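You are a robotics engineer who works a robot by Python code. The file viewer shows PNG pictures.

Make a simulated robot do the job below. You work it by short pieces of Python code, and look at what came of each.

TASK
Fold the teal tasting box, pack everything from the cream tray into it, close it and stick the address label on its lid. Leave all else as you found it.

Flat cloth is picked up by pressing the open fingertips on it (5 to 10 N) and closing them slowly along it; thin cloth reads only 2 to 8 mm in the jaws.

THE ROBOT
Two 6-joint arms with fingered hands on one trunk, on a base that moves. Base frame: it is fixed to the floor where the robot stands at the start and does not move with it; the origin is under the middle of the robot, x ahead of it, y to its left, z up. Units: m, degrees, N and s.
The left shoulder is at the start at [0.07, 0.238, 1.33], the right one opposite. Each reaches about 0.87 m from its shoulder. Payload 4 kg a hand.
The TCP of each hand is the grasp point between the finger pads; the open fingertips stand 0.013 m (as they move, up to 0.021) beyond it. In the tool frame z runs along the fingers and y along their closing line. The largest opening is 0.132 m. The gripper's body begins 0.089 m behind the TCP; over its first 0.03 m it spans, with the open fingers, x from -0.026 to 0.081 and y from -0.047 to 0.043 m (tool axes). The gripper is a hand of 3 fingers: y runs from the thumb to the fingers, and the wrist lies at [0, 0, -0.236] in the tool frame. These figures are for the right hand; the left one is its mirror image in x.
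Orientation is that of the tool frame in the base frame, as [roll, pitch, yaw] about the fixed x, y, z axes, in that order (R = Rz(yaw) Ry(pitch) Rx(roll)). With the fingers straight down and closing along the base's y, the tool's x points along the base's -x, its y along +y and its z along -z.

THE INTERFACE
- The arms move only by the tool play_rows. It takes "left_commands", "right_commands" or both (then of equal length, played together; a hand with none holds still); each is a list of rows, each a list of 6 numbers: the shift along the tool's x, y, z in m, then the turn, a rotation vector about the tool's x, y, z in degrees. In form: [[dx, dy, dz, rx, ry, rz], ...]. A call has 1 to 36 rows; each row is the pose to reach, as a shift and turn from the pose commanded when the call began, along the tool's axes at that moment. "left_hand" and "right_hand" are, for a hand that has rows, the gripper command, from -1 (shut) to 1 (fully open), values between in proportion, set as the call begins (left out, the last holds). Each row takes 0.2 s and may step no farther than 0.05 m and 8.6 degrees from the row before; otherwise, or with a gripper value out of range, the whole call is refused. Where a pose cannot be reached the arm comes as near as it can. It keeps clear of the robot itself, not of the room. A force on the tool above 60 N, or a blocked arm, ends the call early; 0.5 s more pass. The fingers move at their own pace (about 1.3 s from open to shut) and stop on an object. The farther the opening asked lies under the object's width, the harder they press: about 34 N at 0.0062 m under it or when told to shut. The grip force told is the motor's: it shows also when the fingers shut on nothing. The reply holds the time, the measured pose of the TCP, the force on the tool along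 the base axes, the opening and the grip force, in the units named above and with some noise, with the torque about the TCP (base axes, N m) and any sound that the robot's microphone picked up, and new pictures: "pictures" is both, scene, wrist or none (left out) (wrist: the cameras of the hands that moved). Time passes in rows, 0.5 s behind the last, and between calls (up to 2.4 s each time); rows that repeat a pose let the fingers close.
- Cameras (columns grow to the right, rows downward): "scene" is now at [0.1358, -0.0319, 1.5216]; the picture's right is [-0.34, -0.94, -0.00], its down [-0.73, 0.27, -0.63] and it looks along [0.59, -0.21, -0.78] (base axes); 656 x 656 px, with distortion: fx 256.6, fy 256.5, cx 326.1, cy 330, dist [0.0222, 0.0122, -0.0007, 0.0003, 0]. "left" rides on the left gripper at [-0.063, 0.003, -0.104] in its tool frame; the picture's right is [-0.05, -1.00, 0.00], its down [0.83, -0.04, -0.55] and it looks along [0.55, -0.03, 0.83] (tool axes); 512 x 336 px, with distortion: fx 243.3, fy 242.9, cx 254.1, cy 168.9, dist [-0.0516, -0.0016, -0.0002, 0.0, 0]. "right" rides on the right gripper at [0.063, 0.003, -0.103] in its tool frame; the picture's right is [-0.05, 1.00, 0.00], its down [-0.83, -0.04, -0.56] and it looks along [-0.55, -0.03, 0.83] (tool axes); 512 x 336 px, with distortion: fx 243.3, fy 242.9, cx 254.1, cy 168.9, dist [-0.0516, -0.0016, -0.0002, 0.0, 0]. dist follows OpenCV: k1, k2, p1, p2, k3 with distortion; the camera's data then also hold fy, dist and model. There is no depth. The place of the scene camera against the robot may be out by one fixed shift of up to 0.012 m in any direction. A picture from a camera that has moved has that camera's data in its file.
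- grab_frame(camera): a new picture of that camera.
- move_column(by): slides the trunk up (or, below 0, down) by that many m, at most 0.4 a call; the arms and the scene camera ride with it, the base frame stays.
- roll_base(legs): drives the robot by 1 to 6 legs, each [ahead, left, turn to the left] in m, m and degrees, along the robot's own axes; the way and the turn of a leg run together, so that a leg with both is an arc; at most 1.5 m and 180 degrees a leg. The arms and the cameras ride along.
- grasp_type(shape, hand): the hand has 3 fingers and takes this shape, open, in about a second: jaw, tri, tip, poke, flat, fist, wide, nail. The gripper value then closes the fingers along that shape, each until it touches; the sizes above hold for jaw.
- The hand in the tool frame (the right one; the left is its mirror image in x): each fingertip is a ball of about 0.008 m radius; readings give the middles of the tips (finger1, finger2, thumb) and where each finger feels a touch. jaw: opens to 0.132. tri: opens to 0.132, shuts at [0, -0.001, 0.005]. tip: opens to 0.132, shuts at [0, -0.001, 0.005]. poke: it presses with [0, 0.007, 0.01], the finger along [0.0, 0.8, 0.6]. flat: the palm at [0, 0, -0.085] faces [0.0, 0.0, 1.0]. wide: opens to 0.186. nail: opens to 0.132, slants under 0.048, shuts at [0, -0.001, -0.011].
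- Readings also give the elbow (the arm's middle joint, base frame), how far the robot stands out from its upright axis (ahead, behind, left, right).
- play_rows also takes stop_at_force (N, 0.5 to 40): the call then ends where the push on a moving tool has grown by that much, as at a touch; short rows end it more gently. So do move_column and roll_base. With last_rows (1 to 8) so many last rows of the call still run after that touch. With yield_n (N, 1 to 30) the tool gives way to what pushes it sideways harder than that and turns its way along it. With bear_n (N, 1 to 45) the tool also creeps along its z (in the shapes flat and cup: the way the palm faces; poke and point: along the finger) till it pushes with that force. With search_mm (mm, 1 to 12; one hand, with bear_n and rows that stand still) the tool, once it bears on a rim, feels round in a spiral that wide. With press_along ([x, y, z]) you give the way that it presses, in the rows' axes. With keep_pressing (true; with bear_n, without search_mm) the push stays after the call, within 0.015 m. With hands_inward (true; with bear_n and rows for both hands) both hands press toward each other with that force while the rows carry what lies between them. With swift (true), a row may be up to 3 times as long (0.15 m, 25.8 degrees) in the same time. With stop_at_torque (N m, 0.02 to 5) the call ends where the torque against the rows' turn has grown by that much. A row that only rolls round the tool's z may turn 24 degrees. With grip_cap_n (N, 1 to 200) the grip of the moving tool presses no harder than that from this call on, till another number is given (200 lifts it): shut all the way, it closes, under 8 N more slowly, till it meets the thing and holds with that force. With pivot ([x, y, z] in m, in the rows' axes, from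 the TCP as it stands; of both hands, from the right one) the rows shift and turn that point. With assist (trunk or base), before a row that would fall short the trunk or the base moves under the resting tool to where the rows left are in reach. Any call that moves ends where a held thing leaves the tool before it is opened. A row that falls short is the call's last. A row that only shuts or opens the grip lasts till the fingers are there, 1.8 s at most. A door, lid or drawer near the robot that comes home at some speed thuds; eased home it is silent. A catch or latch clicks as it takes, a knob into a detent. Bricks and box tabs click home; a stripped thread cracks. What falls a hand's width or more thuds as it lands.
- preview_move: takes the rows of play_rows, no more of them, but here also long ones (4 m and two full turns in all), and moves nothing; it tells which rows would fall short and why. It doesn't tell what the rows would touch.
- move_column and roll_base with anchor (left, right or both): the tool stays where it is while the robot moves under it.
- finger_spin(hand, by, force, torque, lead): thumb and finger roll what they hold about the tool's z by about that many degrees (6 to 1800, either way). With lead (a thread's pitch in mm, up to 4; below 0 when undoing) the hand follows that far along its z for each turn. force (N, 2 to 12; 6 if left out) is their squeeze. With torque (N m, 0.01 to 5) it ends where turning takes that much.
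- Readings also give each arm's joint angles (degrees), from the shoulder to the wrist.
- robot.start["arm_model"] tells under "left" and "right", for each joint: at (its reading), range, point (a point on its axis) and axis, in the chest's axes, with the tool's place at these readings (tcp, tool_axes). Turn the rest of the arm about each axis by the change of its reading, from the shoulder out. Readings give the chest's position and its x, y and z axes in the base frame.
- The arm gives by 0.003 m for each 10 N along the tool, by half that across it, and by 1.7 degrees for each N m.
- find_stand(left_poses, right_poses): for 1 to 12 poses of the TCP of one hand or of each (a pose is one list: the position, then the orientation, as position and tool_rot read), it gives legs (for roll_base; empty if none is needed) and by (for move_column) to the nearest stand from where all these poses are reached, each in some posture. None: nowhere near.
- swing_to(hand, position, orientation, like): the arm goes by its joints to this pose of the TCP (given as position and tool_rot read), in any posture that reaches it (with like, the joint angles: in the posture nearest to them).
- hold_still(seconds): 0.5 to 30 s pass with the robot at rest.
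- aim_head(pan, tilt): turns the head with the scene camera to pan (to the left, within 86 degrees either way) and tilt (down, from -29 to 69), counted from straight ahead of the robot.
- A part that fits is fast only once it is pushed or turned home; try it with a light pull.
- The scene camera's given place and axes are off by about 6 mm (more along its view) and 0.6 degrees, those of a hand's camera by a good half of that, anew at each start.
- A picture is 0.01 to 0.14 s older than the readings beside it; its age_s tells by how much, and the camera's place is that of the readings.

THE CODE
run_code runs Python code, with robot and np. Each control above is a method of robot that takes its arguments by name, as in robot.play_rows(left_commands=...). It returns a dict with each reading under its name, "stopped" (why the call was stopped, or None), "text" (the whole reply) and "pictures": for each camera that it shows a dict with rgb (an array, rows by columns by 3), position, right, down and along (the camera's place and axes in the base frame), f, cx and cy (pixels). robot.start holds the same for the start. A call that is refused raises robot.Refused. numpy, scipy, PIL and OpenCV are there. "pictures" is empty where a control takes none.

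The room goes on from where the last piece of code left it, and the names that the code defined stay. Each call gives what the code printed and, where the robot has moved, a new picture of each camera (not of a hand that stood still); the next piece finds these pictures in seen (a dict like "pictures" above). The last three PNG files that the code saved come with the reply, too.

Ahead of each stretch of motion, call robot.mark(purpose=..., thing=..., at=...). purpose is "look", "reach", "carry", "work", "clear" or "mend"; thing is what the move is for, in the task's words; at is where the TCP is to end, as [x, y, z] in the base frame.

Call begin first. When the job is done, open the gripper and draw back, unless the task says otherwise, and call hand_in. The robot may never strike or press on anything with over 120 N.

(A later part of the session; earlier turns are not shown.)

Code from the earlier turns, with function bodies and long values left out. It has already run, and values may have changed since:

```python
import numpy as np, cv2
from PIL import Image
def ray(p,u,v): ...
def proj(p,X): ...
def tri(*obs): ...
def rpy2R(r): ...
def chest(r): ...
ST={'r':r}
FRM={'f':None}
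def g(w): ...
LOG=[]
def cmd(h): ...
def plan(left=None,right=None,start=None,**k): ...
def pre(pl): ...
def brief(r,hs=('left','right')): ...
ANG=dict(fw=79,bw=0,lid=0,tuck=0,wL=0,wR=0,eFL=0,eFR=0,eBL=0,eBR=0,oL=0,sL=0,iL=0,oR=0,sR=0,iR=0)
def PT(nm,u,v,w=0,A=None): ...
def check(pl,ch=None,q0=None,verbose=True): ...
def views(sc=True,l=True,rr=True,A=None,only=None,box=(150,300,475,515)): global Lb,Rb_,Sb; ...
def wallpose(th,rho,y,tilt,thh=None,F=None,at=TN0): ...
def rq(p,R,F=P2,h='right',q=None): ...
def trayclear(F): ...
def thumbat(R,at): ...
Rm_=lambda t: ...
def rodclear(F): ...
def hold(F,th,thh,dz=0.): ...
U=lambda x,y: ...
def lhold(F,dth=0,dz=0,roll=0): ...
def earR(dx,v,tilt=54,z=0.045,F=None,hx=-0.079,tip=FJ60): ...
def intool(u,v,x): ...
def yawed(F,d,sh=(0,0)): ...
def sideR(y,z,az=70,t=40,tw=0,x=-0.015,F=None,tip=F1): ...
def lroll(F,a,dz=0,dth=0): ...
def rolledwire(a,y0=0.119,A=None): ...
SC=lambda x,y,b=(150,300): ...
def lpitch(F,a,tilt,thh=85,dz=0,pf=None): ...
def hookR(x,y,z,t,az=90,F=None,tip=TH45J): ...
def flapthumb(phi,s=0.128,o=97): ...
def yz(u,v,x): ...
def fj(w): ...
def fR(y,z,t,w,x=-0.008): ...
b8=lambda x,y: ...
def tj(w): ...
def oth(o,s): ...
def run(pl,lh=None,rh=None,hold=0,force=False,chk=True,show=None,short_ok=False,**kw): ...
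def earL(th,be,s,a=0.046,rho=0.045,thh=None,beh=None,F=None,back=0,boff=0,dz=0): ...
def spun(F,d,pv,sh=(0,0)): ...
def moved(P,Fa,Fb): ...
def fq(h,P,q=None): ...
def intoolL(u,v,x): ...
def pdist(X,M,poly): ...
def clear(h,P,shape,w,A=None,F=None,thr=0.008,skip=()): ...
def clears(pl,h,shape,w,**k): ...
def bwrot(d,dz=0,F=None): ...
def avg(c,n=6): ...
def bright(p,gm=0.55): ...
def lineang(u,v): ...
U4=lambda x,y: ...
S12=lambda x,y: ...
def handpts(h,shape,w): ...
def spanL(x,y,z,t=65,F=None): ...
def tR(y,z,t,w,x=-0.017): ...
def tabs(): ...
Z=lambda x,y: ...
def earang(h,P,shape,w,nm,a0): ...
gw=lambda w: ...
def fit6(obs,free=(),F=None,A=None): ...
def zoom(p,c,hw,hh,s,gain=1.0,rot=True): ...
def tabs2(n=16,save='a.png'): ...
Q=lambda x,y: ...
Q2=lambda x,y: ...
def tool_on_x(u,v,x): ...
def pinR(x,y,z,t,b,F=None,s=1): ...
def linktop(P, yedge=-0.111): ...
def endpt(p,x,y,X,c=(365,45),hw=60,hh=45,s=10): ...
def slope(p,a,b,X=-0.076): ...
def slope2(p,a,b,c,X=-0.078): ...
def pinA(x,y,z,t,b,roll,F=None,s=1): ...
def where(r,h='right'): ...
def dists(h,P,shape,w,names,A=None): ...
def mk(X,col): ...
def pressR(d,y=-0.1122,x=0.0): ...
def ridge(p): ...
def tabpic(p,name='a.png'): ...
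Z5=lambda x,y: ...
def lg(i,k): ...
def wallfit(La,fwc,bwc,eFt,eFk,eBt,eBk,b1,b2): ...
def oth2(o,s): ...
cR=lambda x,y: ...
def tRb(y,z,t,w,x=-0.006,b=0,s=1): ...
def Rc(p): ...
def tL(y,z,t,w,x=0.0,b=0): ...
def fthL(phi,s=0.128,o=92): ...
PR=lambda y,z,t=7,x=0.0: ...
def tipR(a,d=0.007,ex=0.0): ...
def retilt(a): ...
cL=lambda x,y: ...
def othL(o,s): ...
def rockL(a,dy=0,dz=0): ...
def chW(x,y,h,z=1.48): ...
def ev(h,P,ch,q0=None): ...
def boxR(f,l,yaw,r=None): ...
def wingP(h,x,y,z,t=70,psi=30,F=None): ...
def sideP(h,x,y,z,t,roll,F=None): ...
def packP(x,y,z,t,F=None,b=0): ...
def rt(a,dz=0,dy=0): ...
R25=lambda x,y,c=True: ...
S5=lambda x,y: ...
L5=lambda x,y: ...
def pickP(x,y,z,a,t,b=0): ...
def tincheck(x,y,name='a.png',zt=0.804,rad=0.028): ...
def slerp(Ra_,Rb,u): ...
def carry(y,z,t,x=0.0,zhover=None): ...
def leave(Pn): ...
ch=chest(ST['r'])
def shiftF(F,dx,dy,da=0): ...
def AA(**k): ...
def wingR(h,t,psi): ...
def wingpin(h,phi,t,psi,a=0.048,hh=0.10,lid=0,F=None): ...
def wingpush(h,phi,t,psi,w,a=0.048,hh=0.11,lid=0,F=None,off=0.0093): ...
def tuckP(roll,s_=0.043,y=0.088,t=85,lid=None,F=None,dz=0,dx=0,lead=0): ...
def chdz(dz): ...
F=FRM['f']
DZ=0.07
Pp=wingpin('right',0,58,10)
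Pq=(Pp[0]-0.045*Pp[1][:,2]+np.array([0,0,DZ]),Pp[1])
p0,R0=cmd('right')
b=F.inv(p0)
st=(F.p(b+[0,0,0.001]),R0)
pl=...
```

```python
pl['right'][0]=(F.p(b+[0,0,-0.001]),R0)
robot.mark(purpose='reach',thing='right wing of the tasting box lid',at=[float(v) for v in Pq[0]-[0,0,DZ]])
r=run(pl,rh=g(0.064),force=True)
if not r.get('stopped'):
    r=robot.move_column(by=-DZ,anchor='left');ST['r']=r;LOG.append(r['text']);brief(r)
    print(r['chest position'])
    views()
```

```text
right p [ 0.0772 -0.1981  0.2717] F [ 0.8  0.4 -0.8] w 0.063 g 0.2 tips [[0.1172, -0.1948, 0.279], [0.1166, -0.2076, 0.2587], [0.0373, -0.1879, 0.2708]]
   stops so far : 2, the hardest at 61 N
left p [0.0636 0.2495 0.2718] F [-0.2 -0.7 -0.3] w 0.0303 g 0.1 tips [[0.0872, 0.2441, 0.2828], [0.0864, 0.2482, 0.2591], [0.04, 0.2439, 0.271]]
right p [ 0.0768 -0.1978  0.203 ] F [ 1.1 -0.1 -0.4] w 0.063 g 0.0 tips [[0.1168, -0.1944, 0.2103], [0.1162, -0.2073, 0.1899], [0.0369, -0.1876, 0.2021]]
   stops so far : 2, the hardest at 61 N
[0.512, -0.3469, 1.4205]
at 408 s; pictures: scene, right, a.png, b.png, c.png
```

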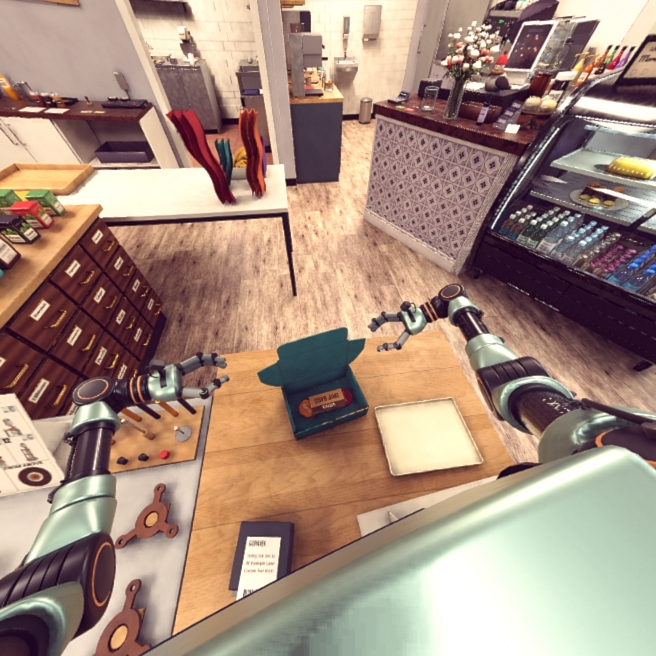

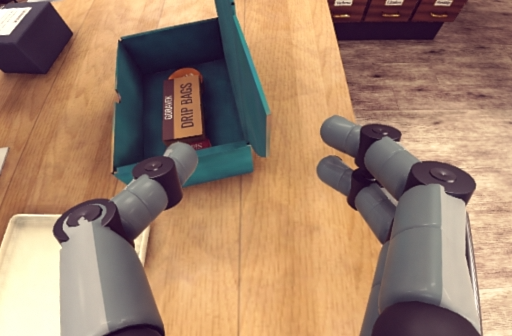

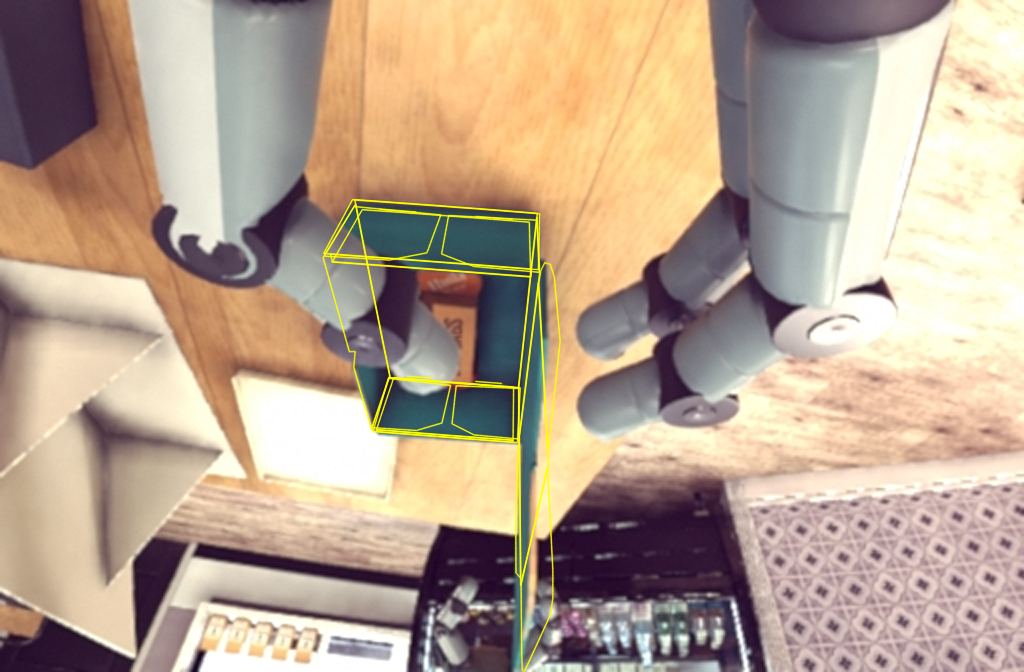

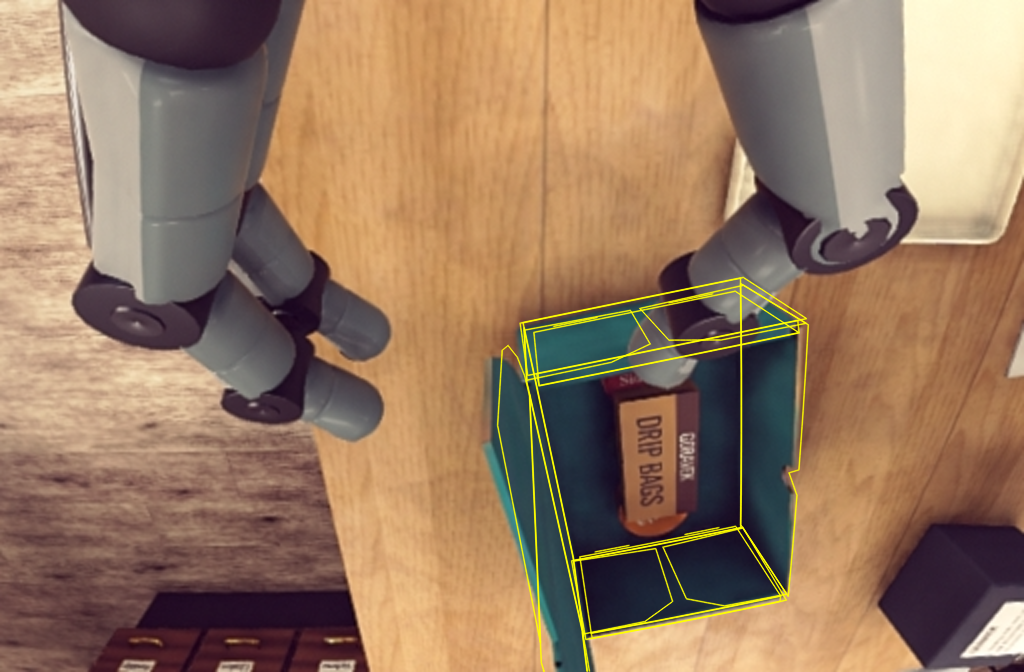

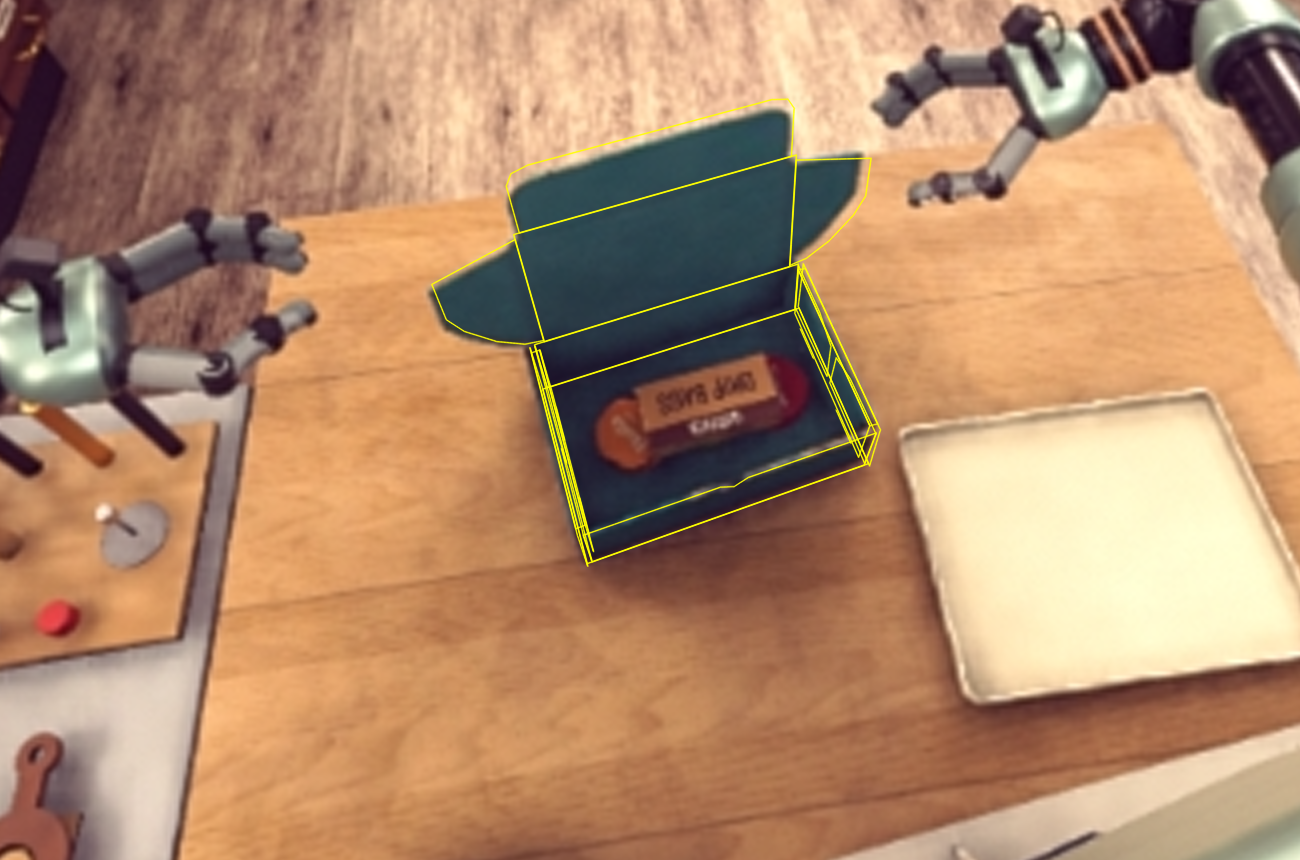

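```python
ANG['lid']=1.0
PL=tuckP(0,t=86,y=0.087);PR=wingpin('right',0,58,10,a=0.045)
pl=plan(left=[(PL[0]-0.05*PL[1][:,2],PL[1]),PL],right=[PR],v=0.035)
check(pl);clears(pl,'left','jaw',0.04,thr=0.008);clears(pl,'right','jaw',0.04,thr=0.008)
robot.mark(purpose='reach',thing='tuck flap and right wing of the tasting box lid',at=[float(v) for v in PL[0]])
r=run(pl,lh=g(0.04),rh=g(0.036))
views(only=('lid','tuck','wL','wR'))
```

```text
left 6 rows ikerr 0.000 card 0.321 rods 0.095 q [ 30.  -5.   0.  47.  82. -86. -11.] j2margin 7 j4min 47 |j5|max 90 |j6| 86-93 |j7|max 11
right 6 rows ikerr 0.000 card 0.143 rods 0.529 q [ 28.  27.   0.  45.  81. -90. -16.] j2margin 38 j4min 44 |j5|max 84 |j6| 90-93 |j7|max 16
left p [0.0841 0.0876 0.2678] F [1.2 0.6 0. ] w 0.04 g 0.0 tips [[0.1128, 0.0823, 0.2786], [0.1122, 0.0837, 0.2551], [0.0553, 0.0831, 0.2682]]
right p [ 0.084  -0.1554  0.179 ] F [-0.3 -0.4 -0.2] w 0.0344 g 0.1 tips [[0.1115, -0.1478, 0.1853], [0.109, -0.1618, 0.1653], [0.0582, -0.1473, 0.1772]]
   stops so far : 2, the hardest at 61 N
at 410 s; pictures: scene, right, left, a.png, b.png, c.png
```

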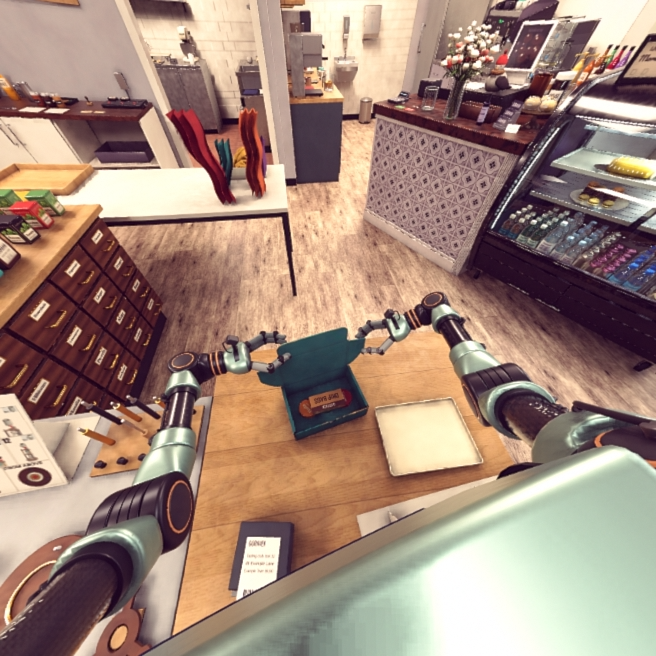

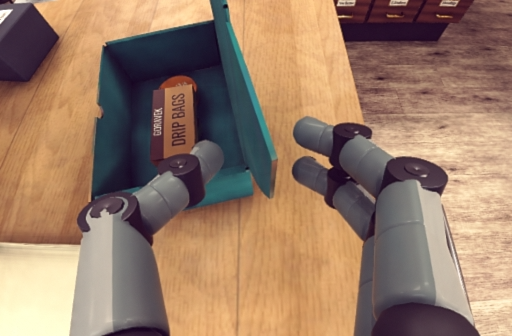

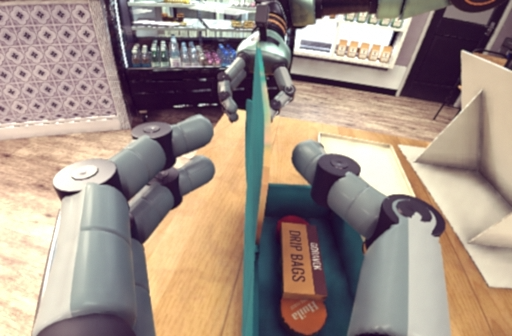

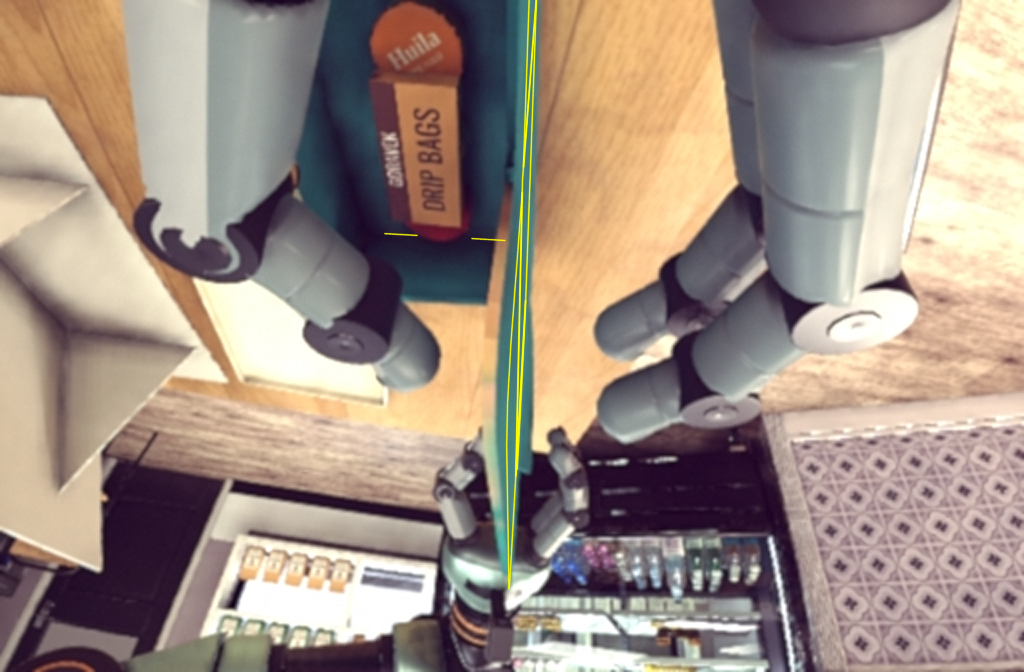

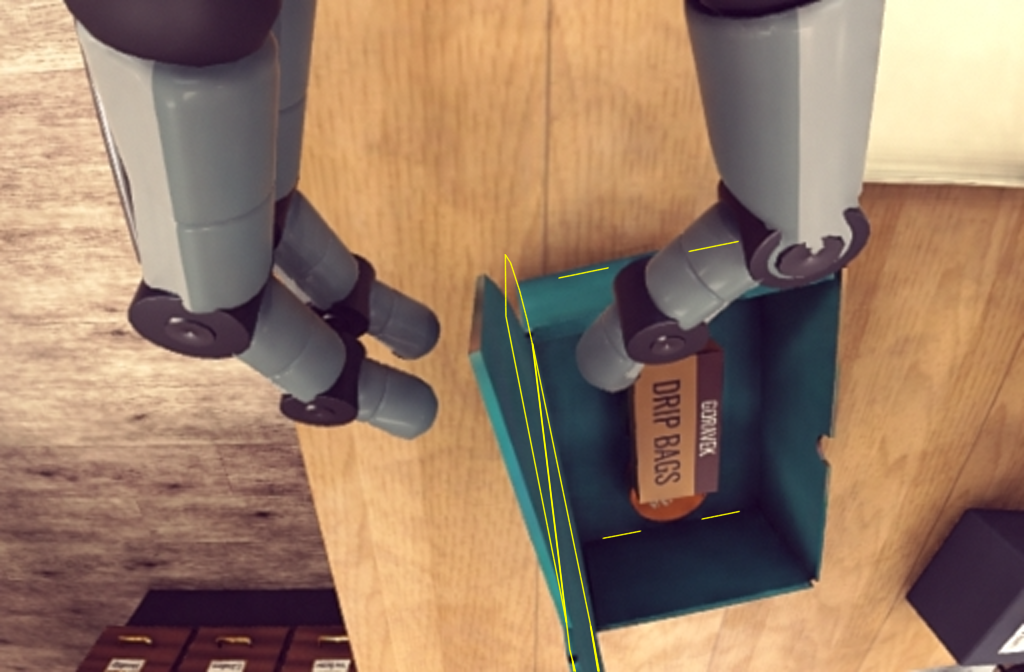

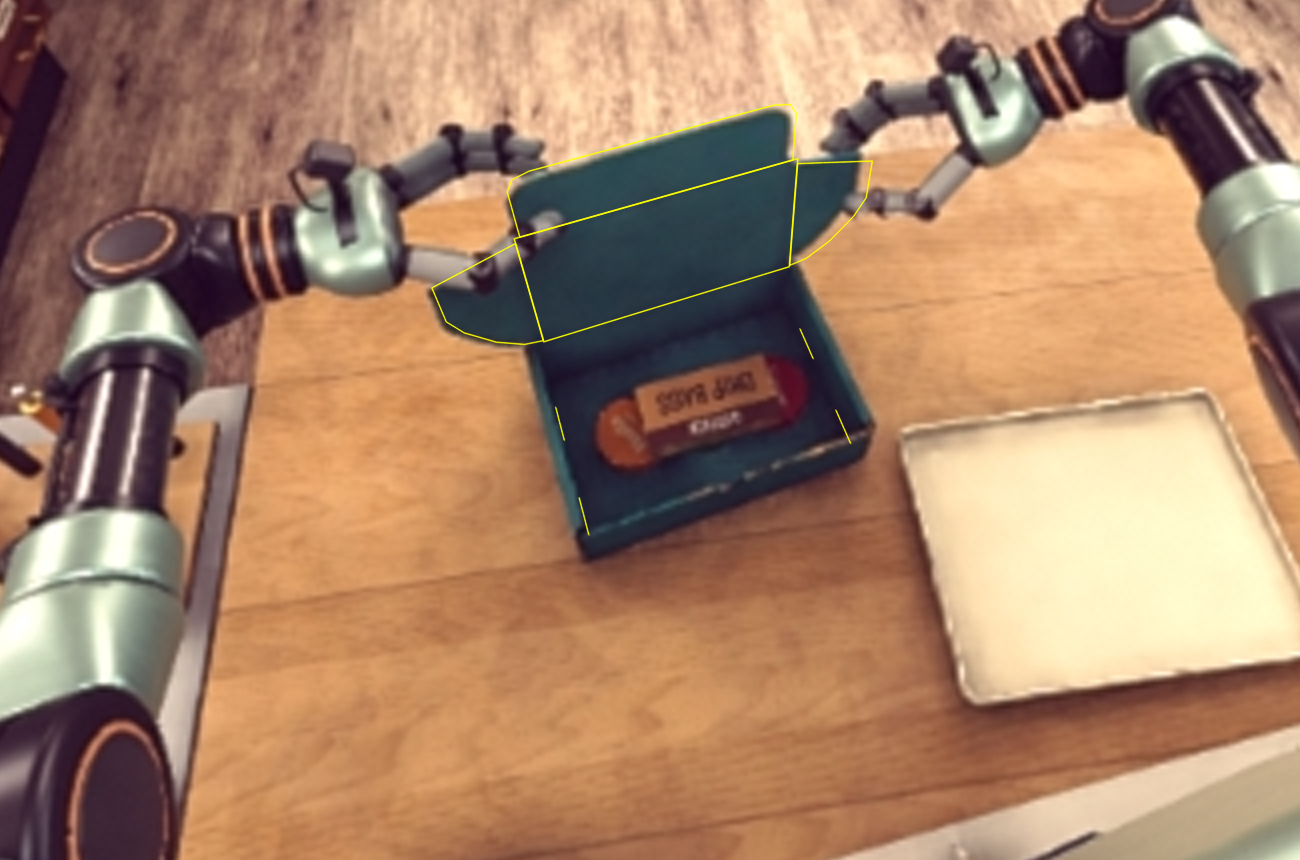

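```python
Ra=avg('right',3);La=avg('left',3);Sa=avg('scene',3)
def big(p,name,box,k):
    im=Image.fromarray(p['rgb']).crop(box).resize(((box[2]-box[0])*k,(box[3]-box[1])*k),Image.BICUBIC);im.save(name)
big(Ra,'a.png',(70,0,370,230),4);big(La,'b.png',(150,0,400,336),3);big(Sa,'c.png',(240,310,400,450),7)
```

```text
at 410 s; pictures: a.png, b.png, c.png
```

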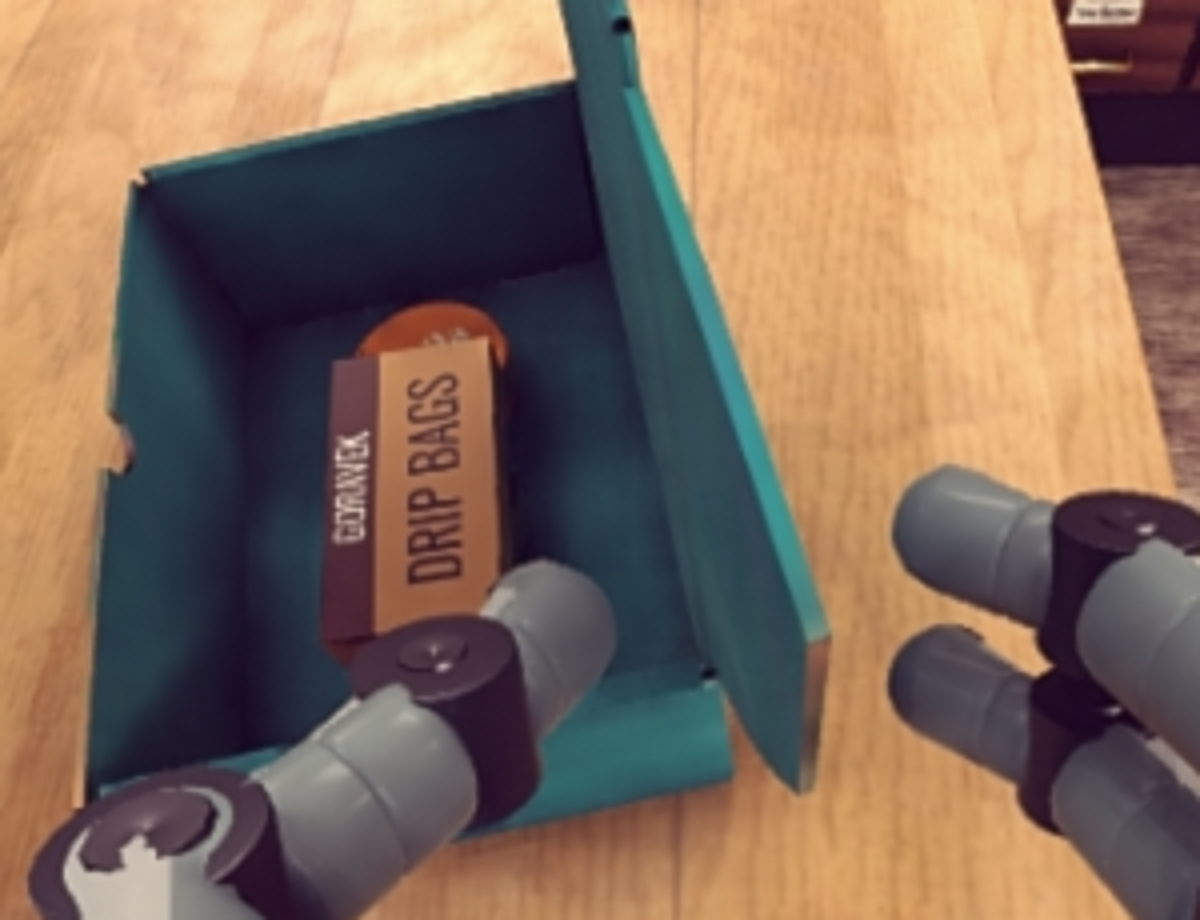

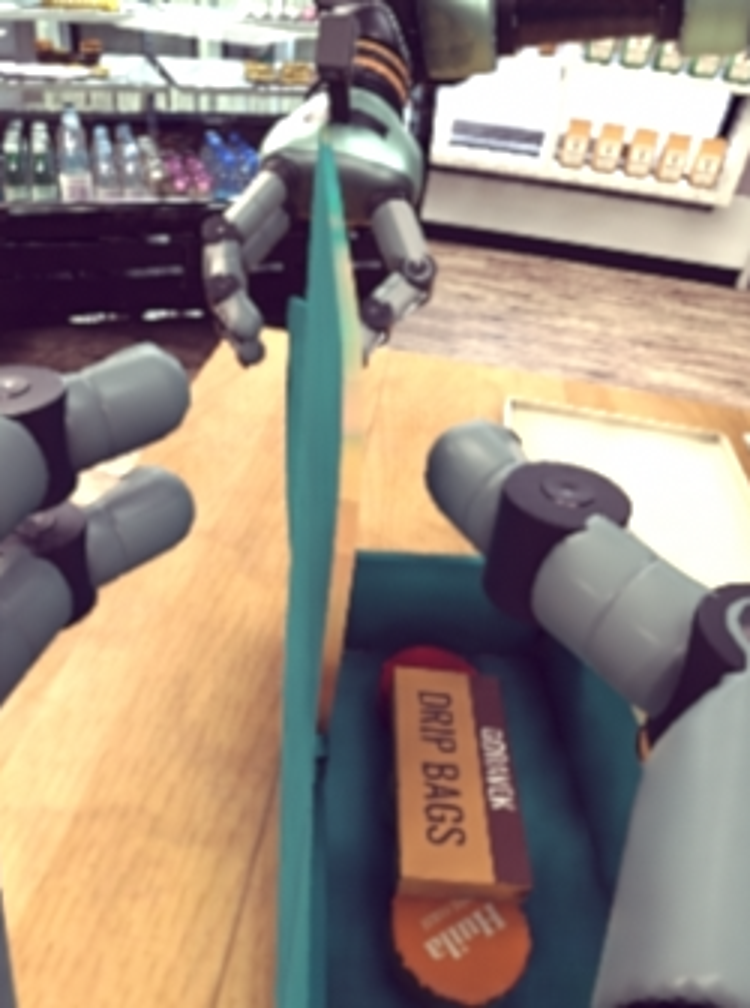

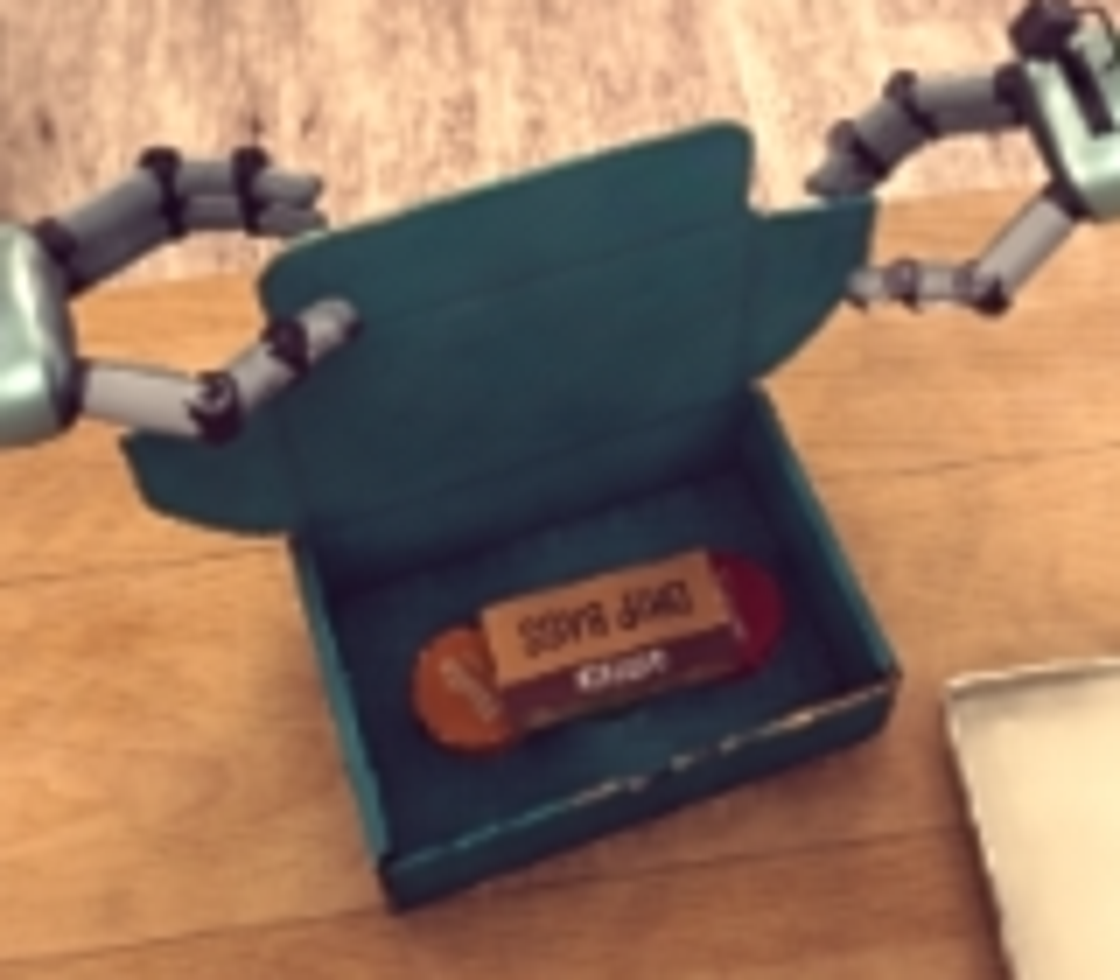

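```python
F=FRM['f'];r=ST['r']
R4=lambda x,y:(70+(x+.5)/4-.5,(y+.5)/4-.5);L3=lambda x,y:(150+(x+.5)/3-.5,(y+.5)/3-.5);S7=lambda x,y:(240+(x+.5)/7-.5,310+(y+.5)/7-.5)
def tipsb(h,r=None):
    r=r or ST['r'];p=np.array(r[h+'_position']);R=rpy2R(r[h+'_tool_rot']);return np.array([p+R@np.array(t) for t in r[h+'_fingertips']])
tr,tl=tipsb('right'),tipsb('left')
print('scene bias',np.array(S7(860,286))-proj(Sa,tr[2])[0],np.array(S7(339,319))-proj(Sa,tl[2])[0],np.array(S7(304,188))-proj(Sa,tl[0])[0],np.array(S7(304,188))-proj(Sa,tl[1])[0])
print('right bias',[np.round(np.array(R4(*u))-proj(Ra,t)[0],1) for u,t in zip([(950,521),(938,674),(556,620)],tr)])
print('left bias',[np.round(np.array(L3(*u))-proj(La,t)[0],1) for u,t in zip([(143,391),(153,507),(476,470)],tl)])
```

```text
scene bias [-0.7523 -0.6592] [ 1.3086 -1.0153] [ 1.3861 -0.8416] [ 0.6219 -6.2589]
right bias [array([-0.3, -0.4]), array([-0.6, -4.5]), array([ 4.3, -3.5])]
left bias [array([-0.6, -2.2]), array([-0.4, -3.3]), array([-2.5, -2.7])]
at 410 s; pictures: none, as the robot has not moved
```

```python
bR=np.array([3.5,-2]);bL=np.array([-2,-2.5]);bS=np.array([0.2,-0.8])
oR=lambda x,y:(Ra,*(np.array(R4(x,y))-bR));oL=lambda x,y:(La,*(np.array(L3(x,y))-bL));oS=lambda x,y:(Sa,*(np.array(S7(x,y))-bS))
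for nm,ob in(('wR top outer',(oR(818,640),oS(873,198))),('wR low outer',(oR(805,790),oS(866,262))),('wR root top',(oR(632,92),oS(765,213))),('wR root low',(oR(708,675),oS(757,378))),('notch',(oR(128,450),oS(655,778))),('FL top',(oR(140,180),oS(388,865))),('FR top',(oR(82,805),oS(893,675))),('wR top outer L',(oR(818,640),oL(297,300)))):
    X,e=tri(*ob);print(nm,F.inv(X),e)
for nm,ab in(('wR',(.064,.118)),('wR',(.064,.07)),('wR',(0,.142)),('wR',(0,.002)),('fw',(.064,0)),('fw',(.074,-.115)),('fw',(.074,.115))): print(nm,ab,PT(nm,*ab))
def ony(p,u,v,y):
    o,d=ray(p,u,v);o=F.inv(o);d=d@F.R;return o+d*(y-o[1])/d[1]
print('tuck left edge',[ony(*oL(*u),0.106).round(4) for u in((350,440),(340,550),(324,730),(320,750))],ony(*oL(340,240),0.088))
```

```text
wR top outer [ 0.0899 -0.1636  0.1931] [0.001, 0.001]
wR low outer [ 0.0884 -0.1652  0.1448] [0.0013, 0.0013]
wR root top [ 0.0815 -0.106   0.2186] [0.0004, 0.0004]
wR root low [ 0.079  -0.1126  0.0813] [0.004, 0.004]
notch [-0.0796  0.0003  0.0665] [0.0002, 0.0002]
FL top [-0.0807  0.1155  0.0725] [0.0019, 0.0019]
FR top [-0.0755 -0.113   0.0765] [0.0012, 0.0012]
wR top outer L [ 0.0872 -0.1651  0.195 ] [0.0016, 0.0016]
wR (0.064, 0.118) [ 0.0823 -0.171   0.1949]
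wR (0.064, 0.07) [ 0.0811 -0.171   0.1469]
wR (0, 0.142) [ 0.0829 -0.107   0.2189]
wR (0, 0.002) [ 0.0793 -0.107   0.0789]
fw (0.064, 0) [-0.0788  0.      0.0669]
fw (0.074, -0.115) [-0.0792  0.115   0.0769]
fw (0.074, 0.115) [-0.0792 -0.115   0.0769]
tuck left edge [array([0.0805, 0.106 , 0.2871]), array([0.0797, 0.106 , 0.2681]), array([0.0779, 0.106 , 0.2239]), array([0.078 , 0.106 , 0.2175])] [0.0835 0.088  0.307 ]
at 410 s; pictures: none, as the robot has not moved
```

```python
FRM['f']=shiftF(F,0,0.001,0.7);F=FRM['f'];ANG['lid']=1.9
PL=tuckP(0,t=86,y=0.086);PR=wingpin('right',0,58,8,a=0.042);PR=(PR[0]+F.R@[0.002,0,0],PR[1])
print(F.inv(PL[0]),F.inv(cmd('left')[0]),F.inv(PR[0]),F.inv(cmd('right')[0]))
robot.mark(purpose='reach',thing='tuck flap and right wing of the tasting box lid',at=[float(v) for v in PL[0]])
r=run({'left':[PL]*3,'right':[PR]*3},lh=-1,rh=-1,grip_cap_n=32,force=True)
print(r['left_ft_torque'],r['right_ft_torque'],r['left_fingertips'],r['right_fingertips'])
views(only=('lid','tuck','wL','wR','fw','oL','oR'))
```

```text
[0.0812 0.086  0.2679] [0.0853 0.085  0.2679] [ 0.085  -0.1532  0.1795] [ 0.0809 -0.1582  0.1795]
left p [0.0799 0.0859 0.2682] Fmean [ 0.43  0.12 -0.18] w 0.0013 g 5.6 tips [[0.0892, 0.0808, 0.2793], [0.0897, 0.0821, 0.2552], [0.0709, 0.082, 0.2682]]
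   touch [[0.0818, 0.0789, 0.2797], [0.0817, 0.0813, 0.257], [0.0789, 0.0817, 0.2683]]
right p [ 0.085  -0.1534  0.1796] Fmean [-0.26  0.1  -0.02] w 0.0 g 32.0 tips [[0.0929, -0.1436, 0.1869], [0.0926, -0.1566, 0.1668], [0.0787, -0.1504, 0.1781]]
   touch [[0.0872, -0.1445, 0.1873], [0.0884, -0.1569, 0.1669], [0.0851, -0.1496, 0.1778]]
   stops so far : 2, the hardest at 61 N
[-0.01, -0.02, 0.01] [-0.02, -0.05, 0.02] [[-0.0115, 0.0092, 0.0043], [0.0126, 0.01, 0.0047], [-0.0002, -0.009, 0.004]] [[0.0119, 0.0065, 0.0052], [-0.012, 0.008, 0.005], [-0.0002, -0.0066, 0.0026]]
at 412 s; pictures: scene, right, left, a.png, b.png, c.png
```

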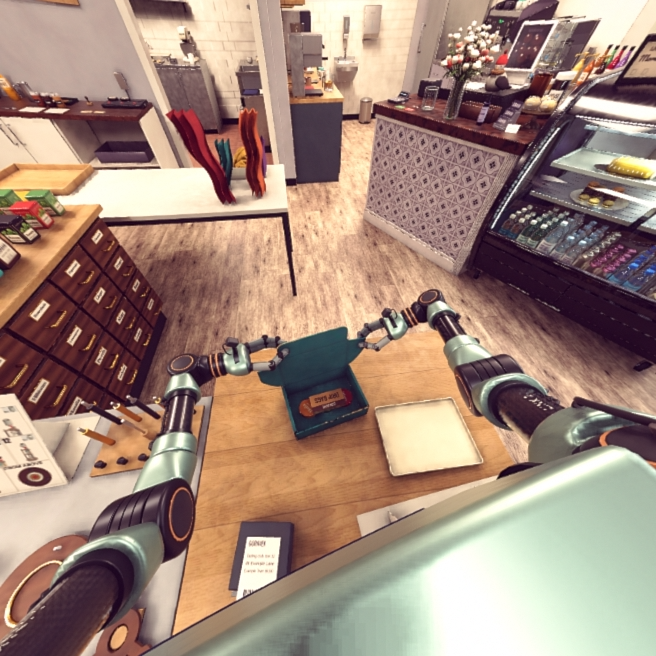

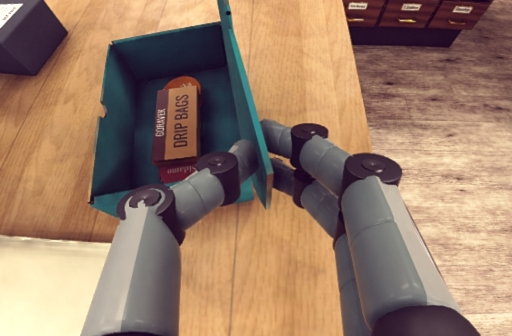

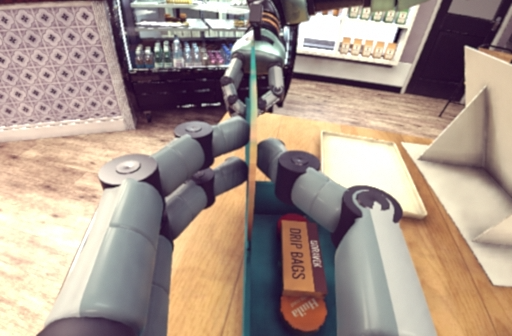

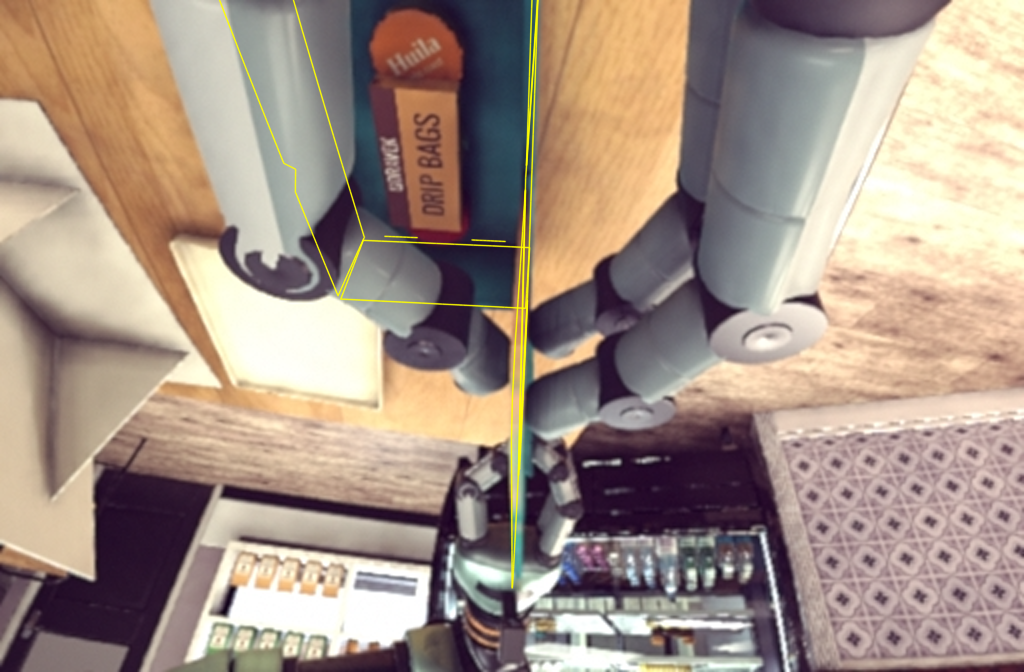

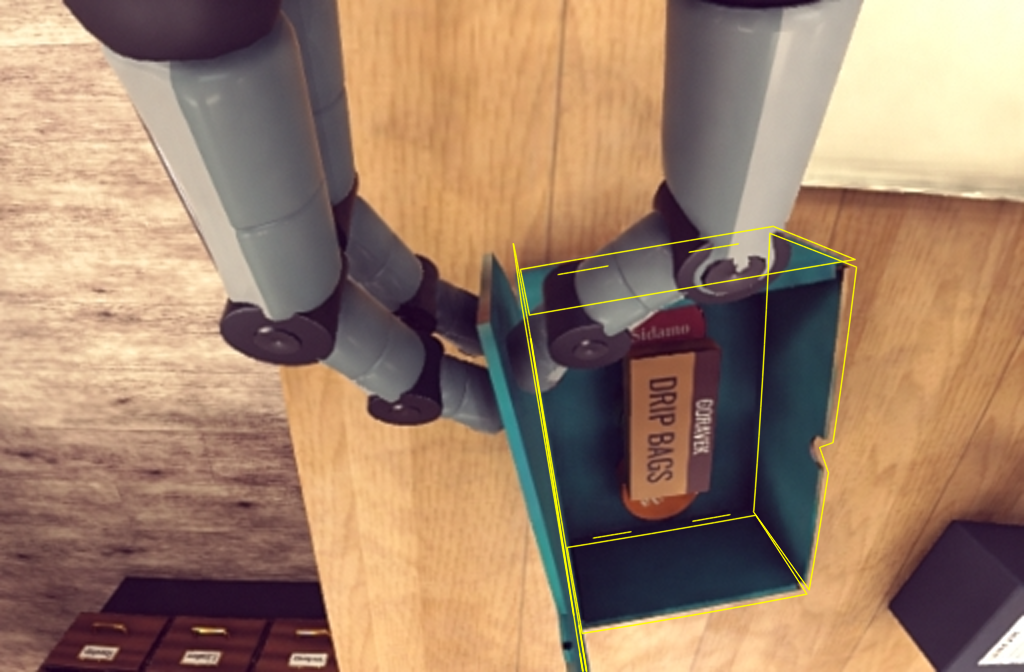

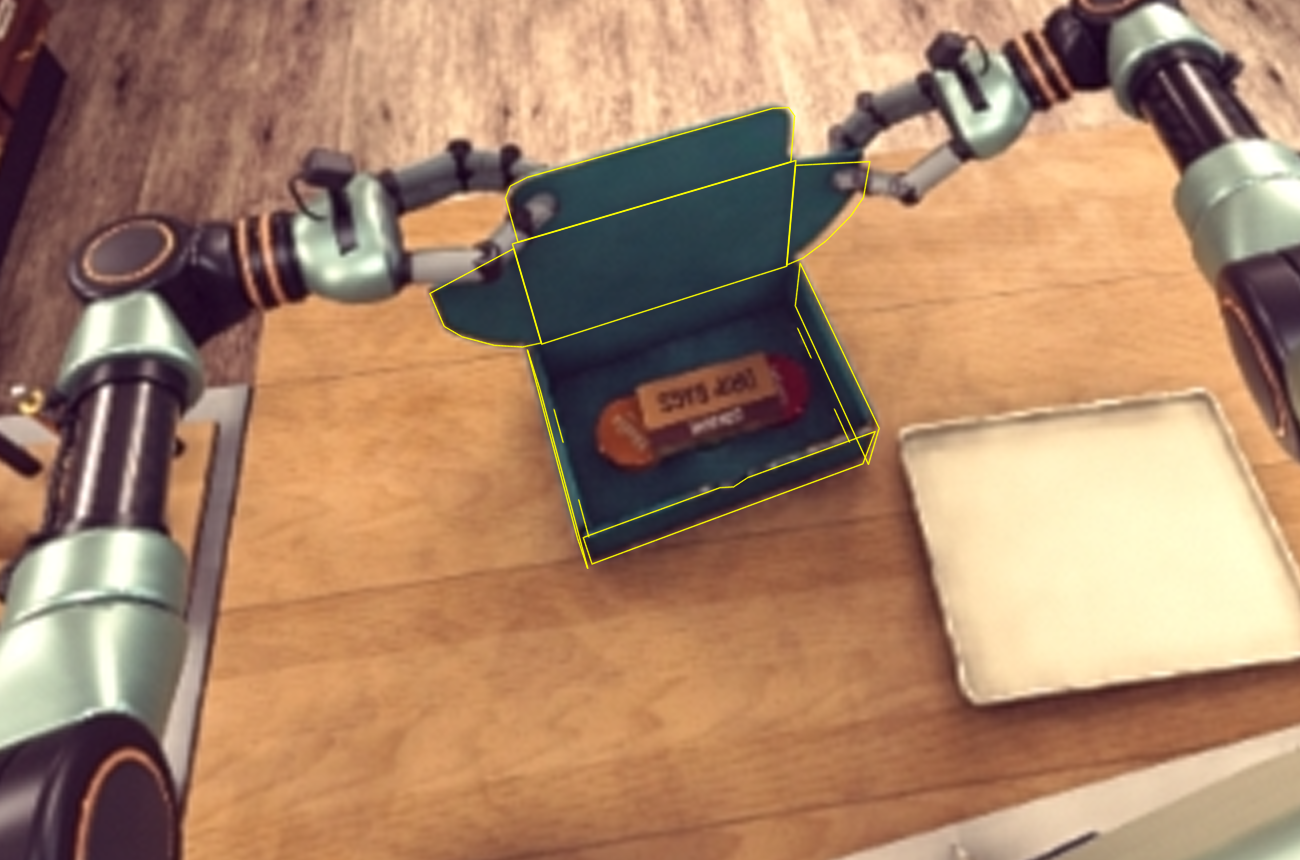

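```python
def tuckrow(a,dz=-0.001): return tuckP(a,t=86,y=0.086,dz=dz*min(1,a/15),lead=7*min(1,a/30))
angs=[3,9,15.5,22,28.5,36,44,52,60,66]
pl={'left':[tuckrow(a) for a in angs]}
robot.mark(purpose='work',thing='tuck flap of the tasting box: fold along its crease',at=[float(v) for v in tuckrow(118)[0]])
r=run(pl,show=('left','right'),force=True)
print(np.array(r['left_ft_torque'])@F.R,np.array(r['right_ft_torque'])@F.R,r['left_fingertips'],r['right_fingertips'])
views(A=AA(tuck=66),only=('lid','tuck','wL','wR','fw','oL','oR'))
```

```text
left p [0.0423 0.0849 0.2428] F [-1.  -0.1  4.4] w 0.002 g 32.2 tips [[0.0344, 0.0799, 0.255], [0.0563, 0.0809, 0.244], [0.0408, 0.0829, 0.2366]]
   touch [[0.0326, 0.0786, 0.249], [0.0531, 0.0819, 0.2397], [0.0431, 0.0824, 0.2414]]
right p [ 0.085  -0.1532  0.1798] F [ 0.1  0.9 -0.4] w 0.0 g 32.0 tips [[0.0929, -0.1434, 0.1871], [0.0926, -0.1564, 0.167], [0.0787, -0.1502, 0.1783]]
   touch [[0.0874, -0.1436, 0.1865], [0.088, -0.1567, 0.1676], [0.0852, -0.1497, 0.1786]]
   stops so far : 2, the hardest at 61 N
[-0.0856  0.0942  0.    ] [-0.0328 -0.0585  0.01  ] [[-0.0115, 0.0092, 0.0043], [0.0127, 0.0053, 0.0049], [0.0003, -0.0064, 0.002]] [[0.0119, 0.0065, 0.0052], [-0.012, 0.008, 0.005], [-0.0002, -0.0066, 0.0026]]
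at 414 s; pictures: scene, left, a.png, b.png, c.png
```

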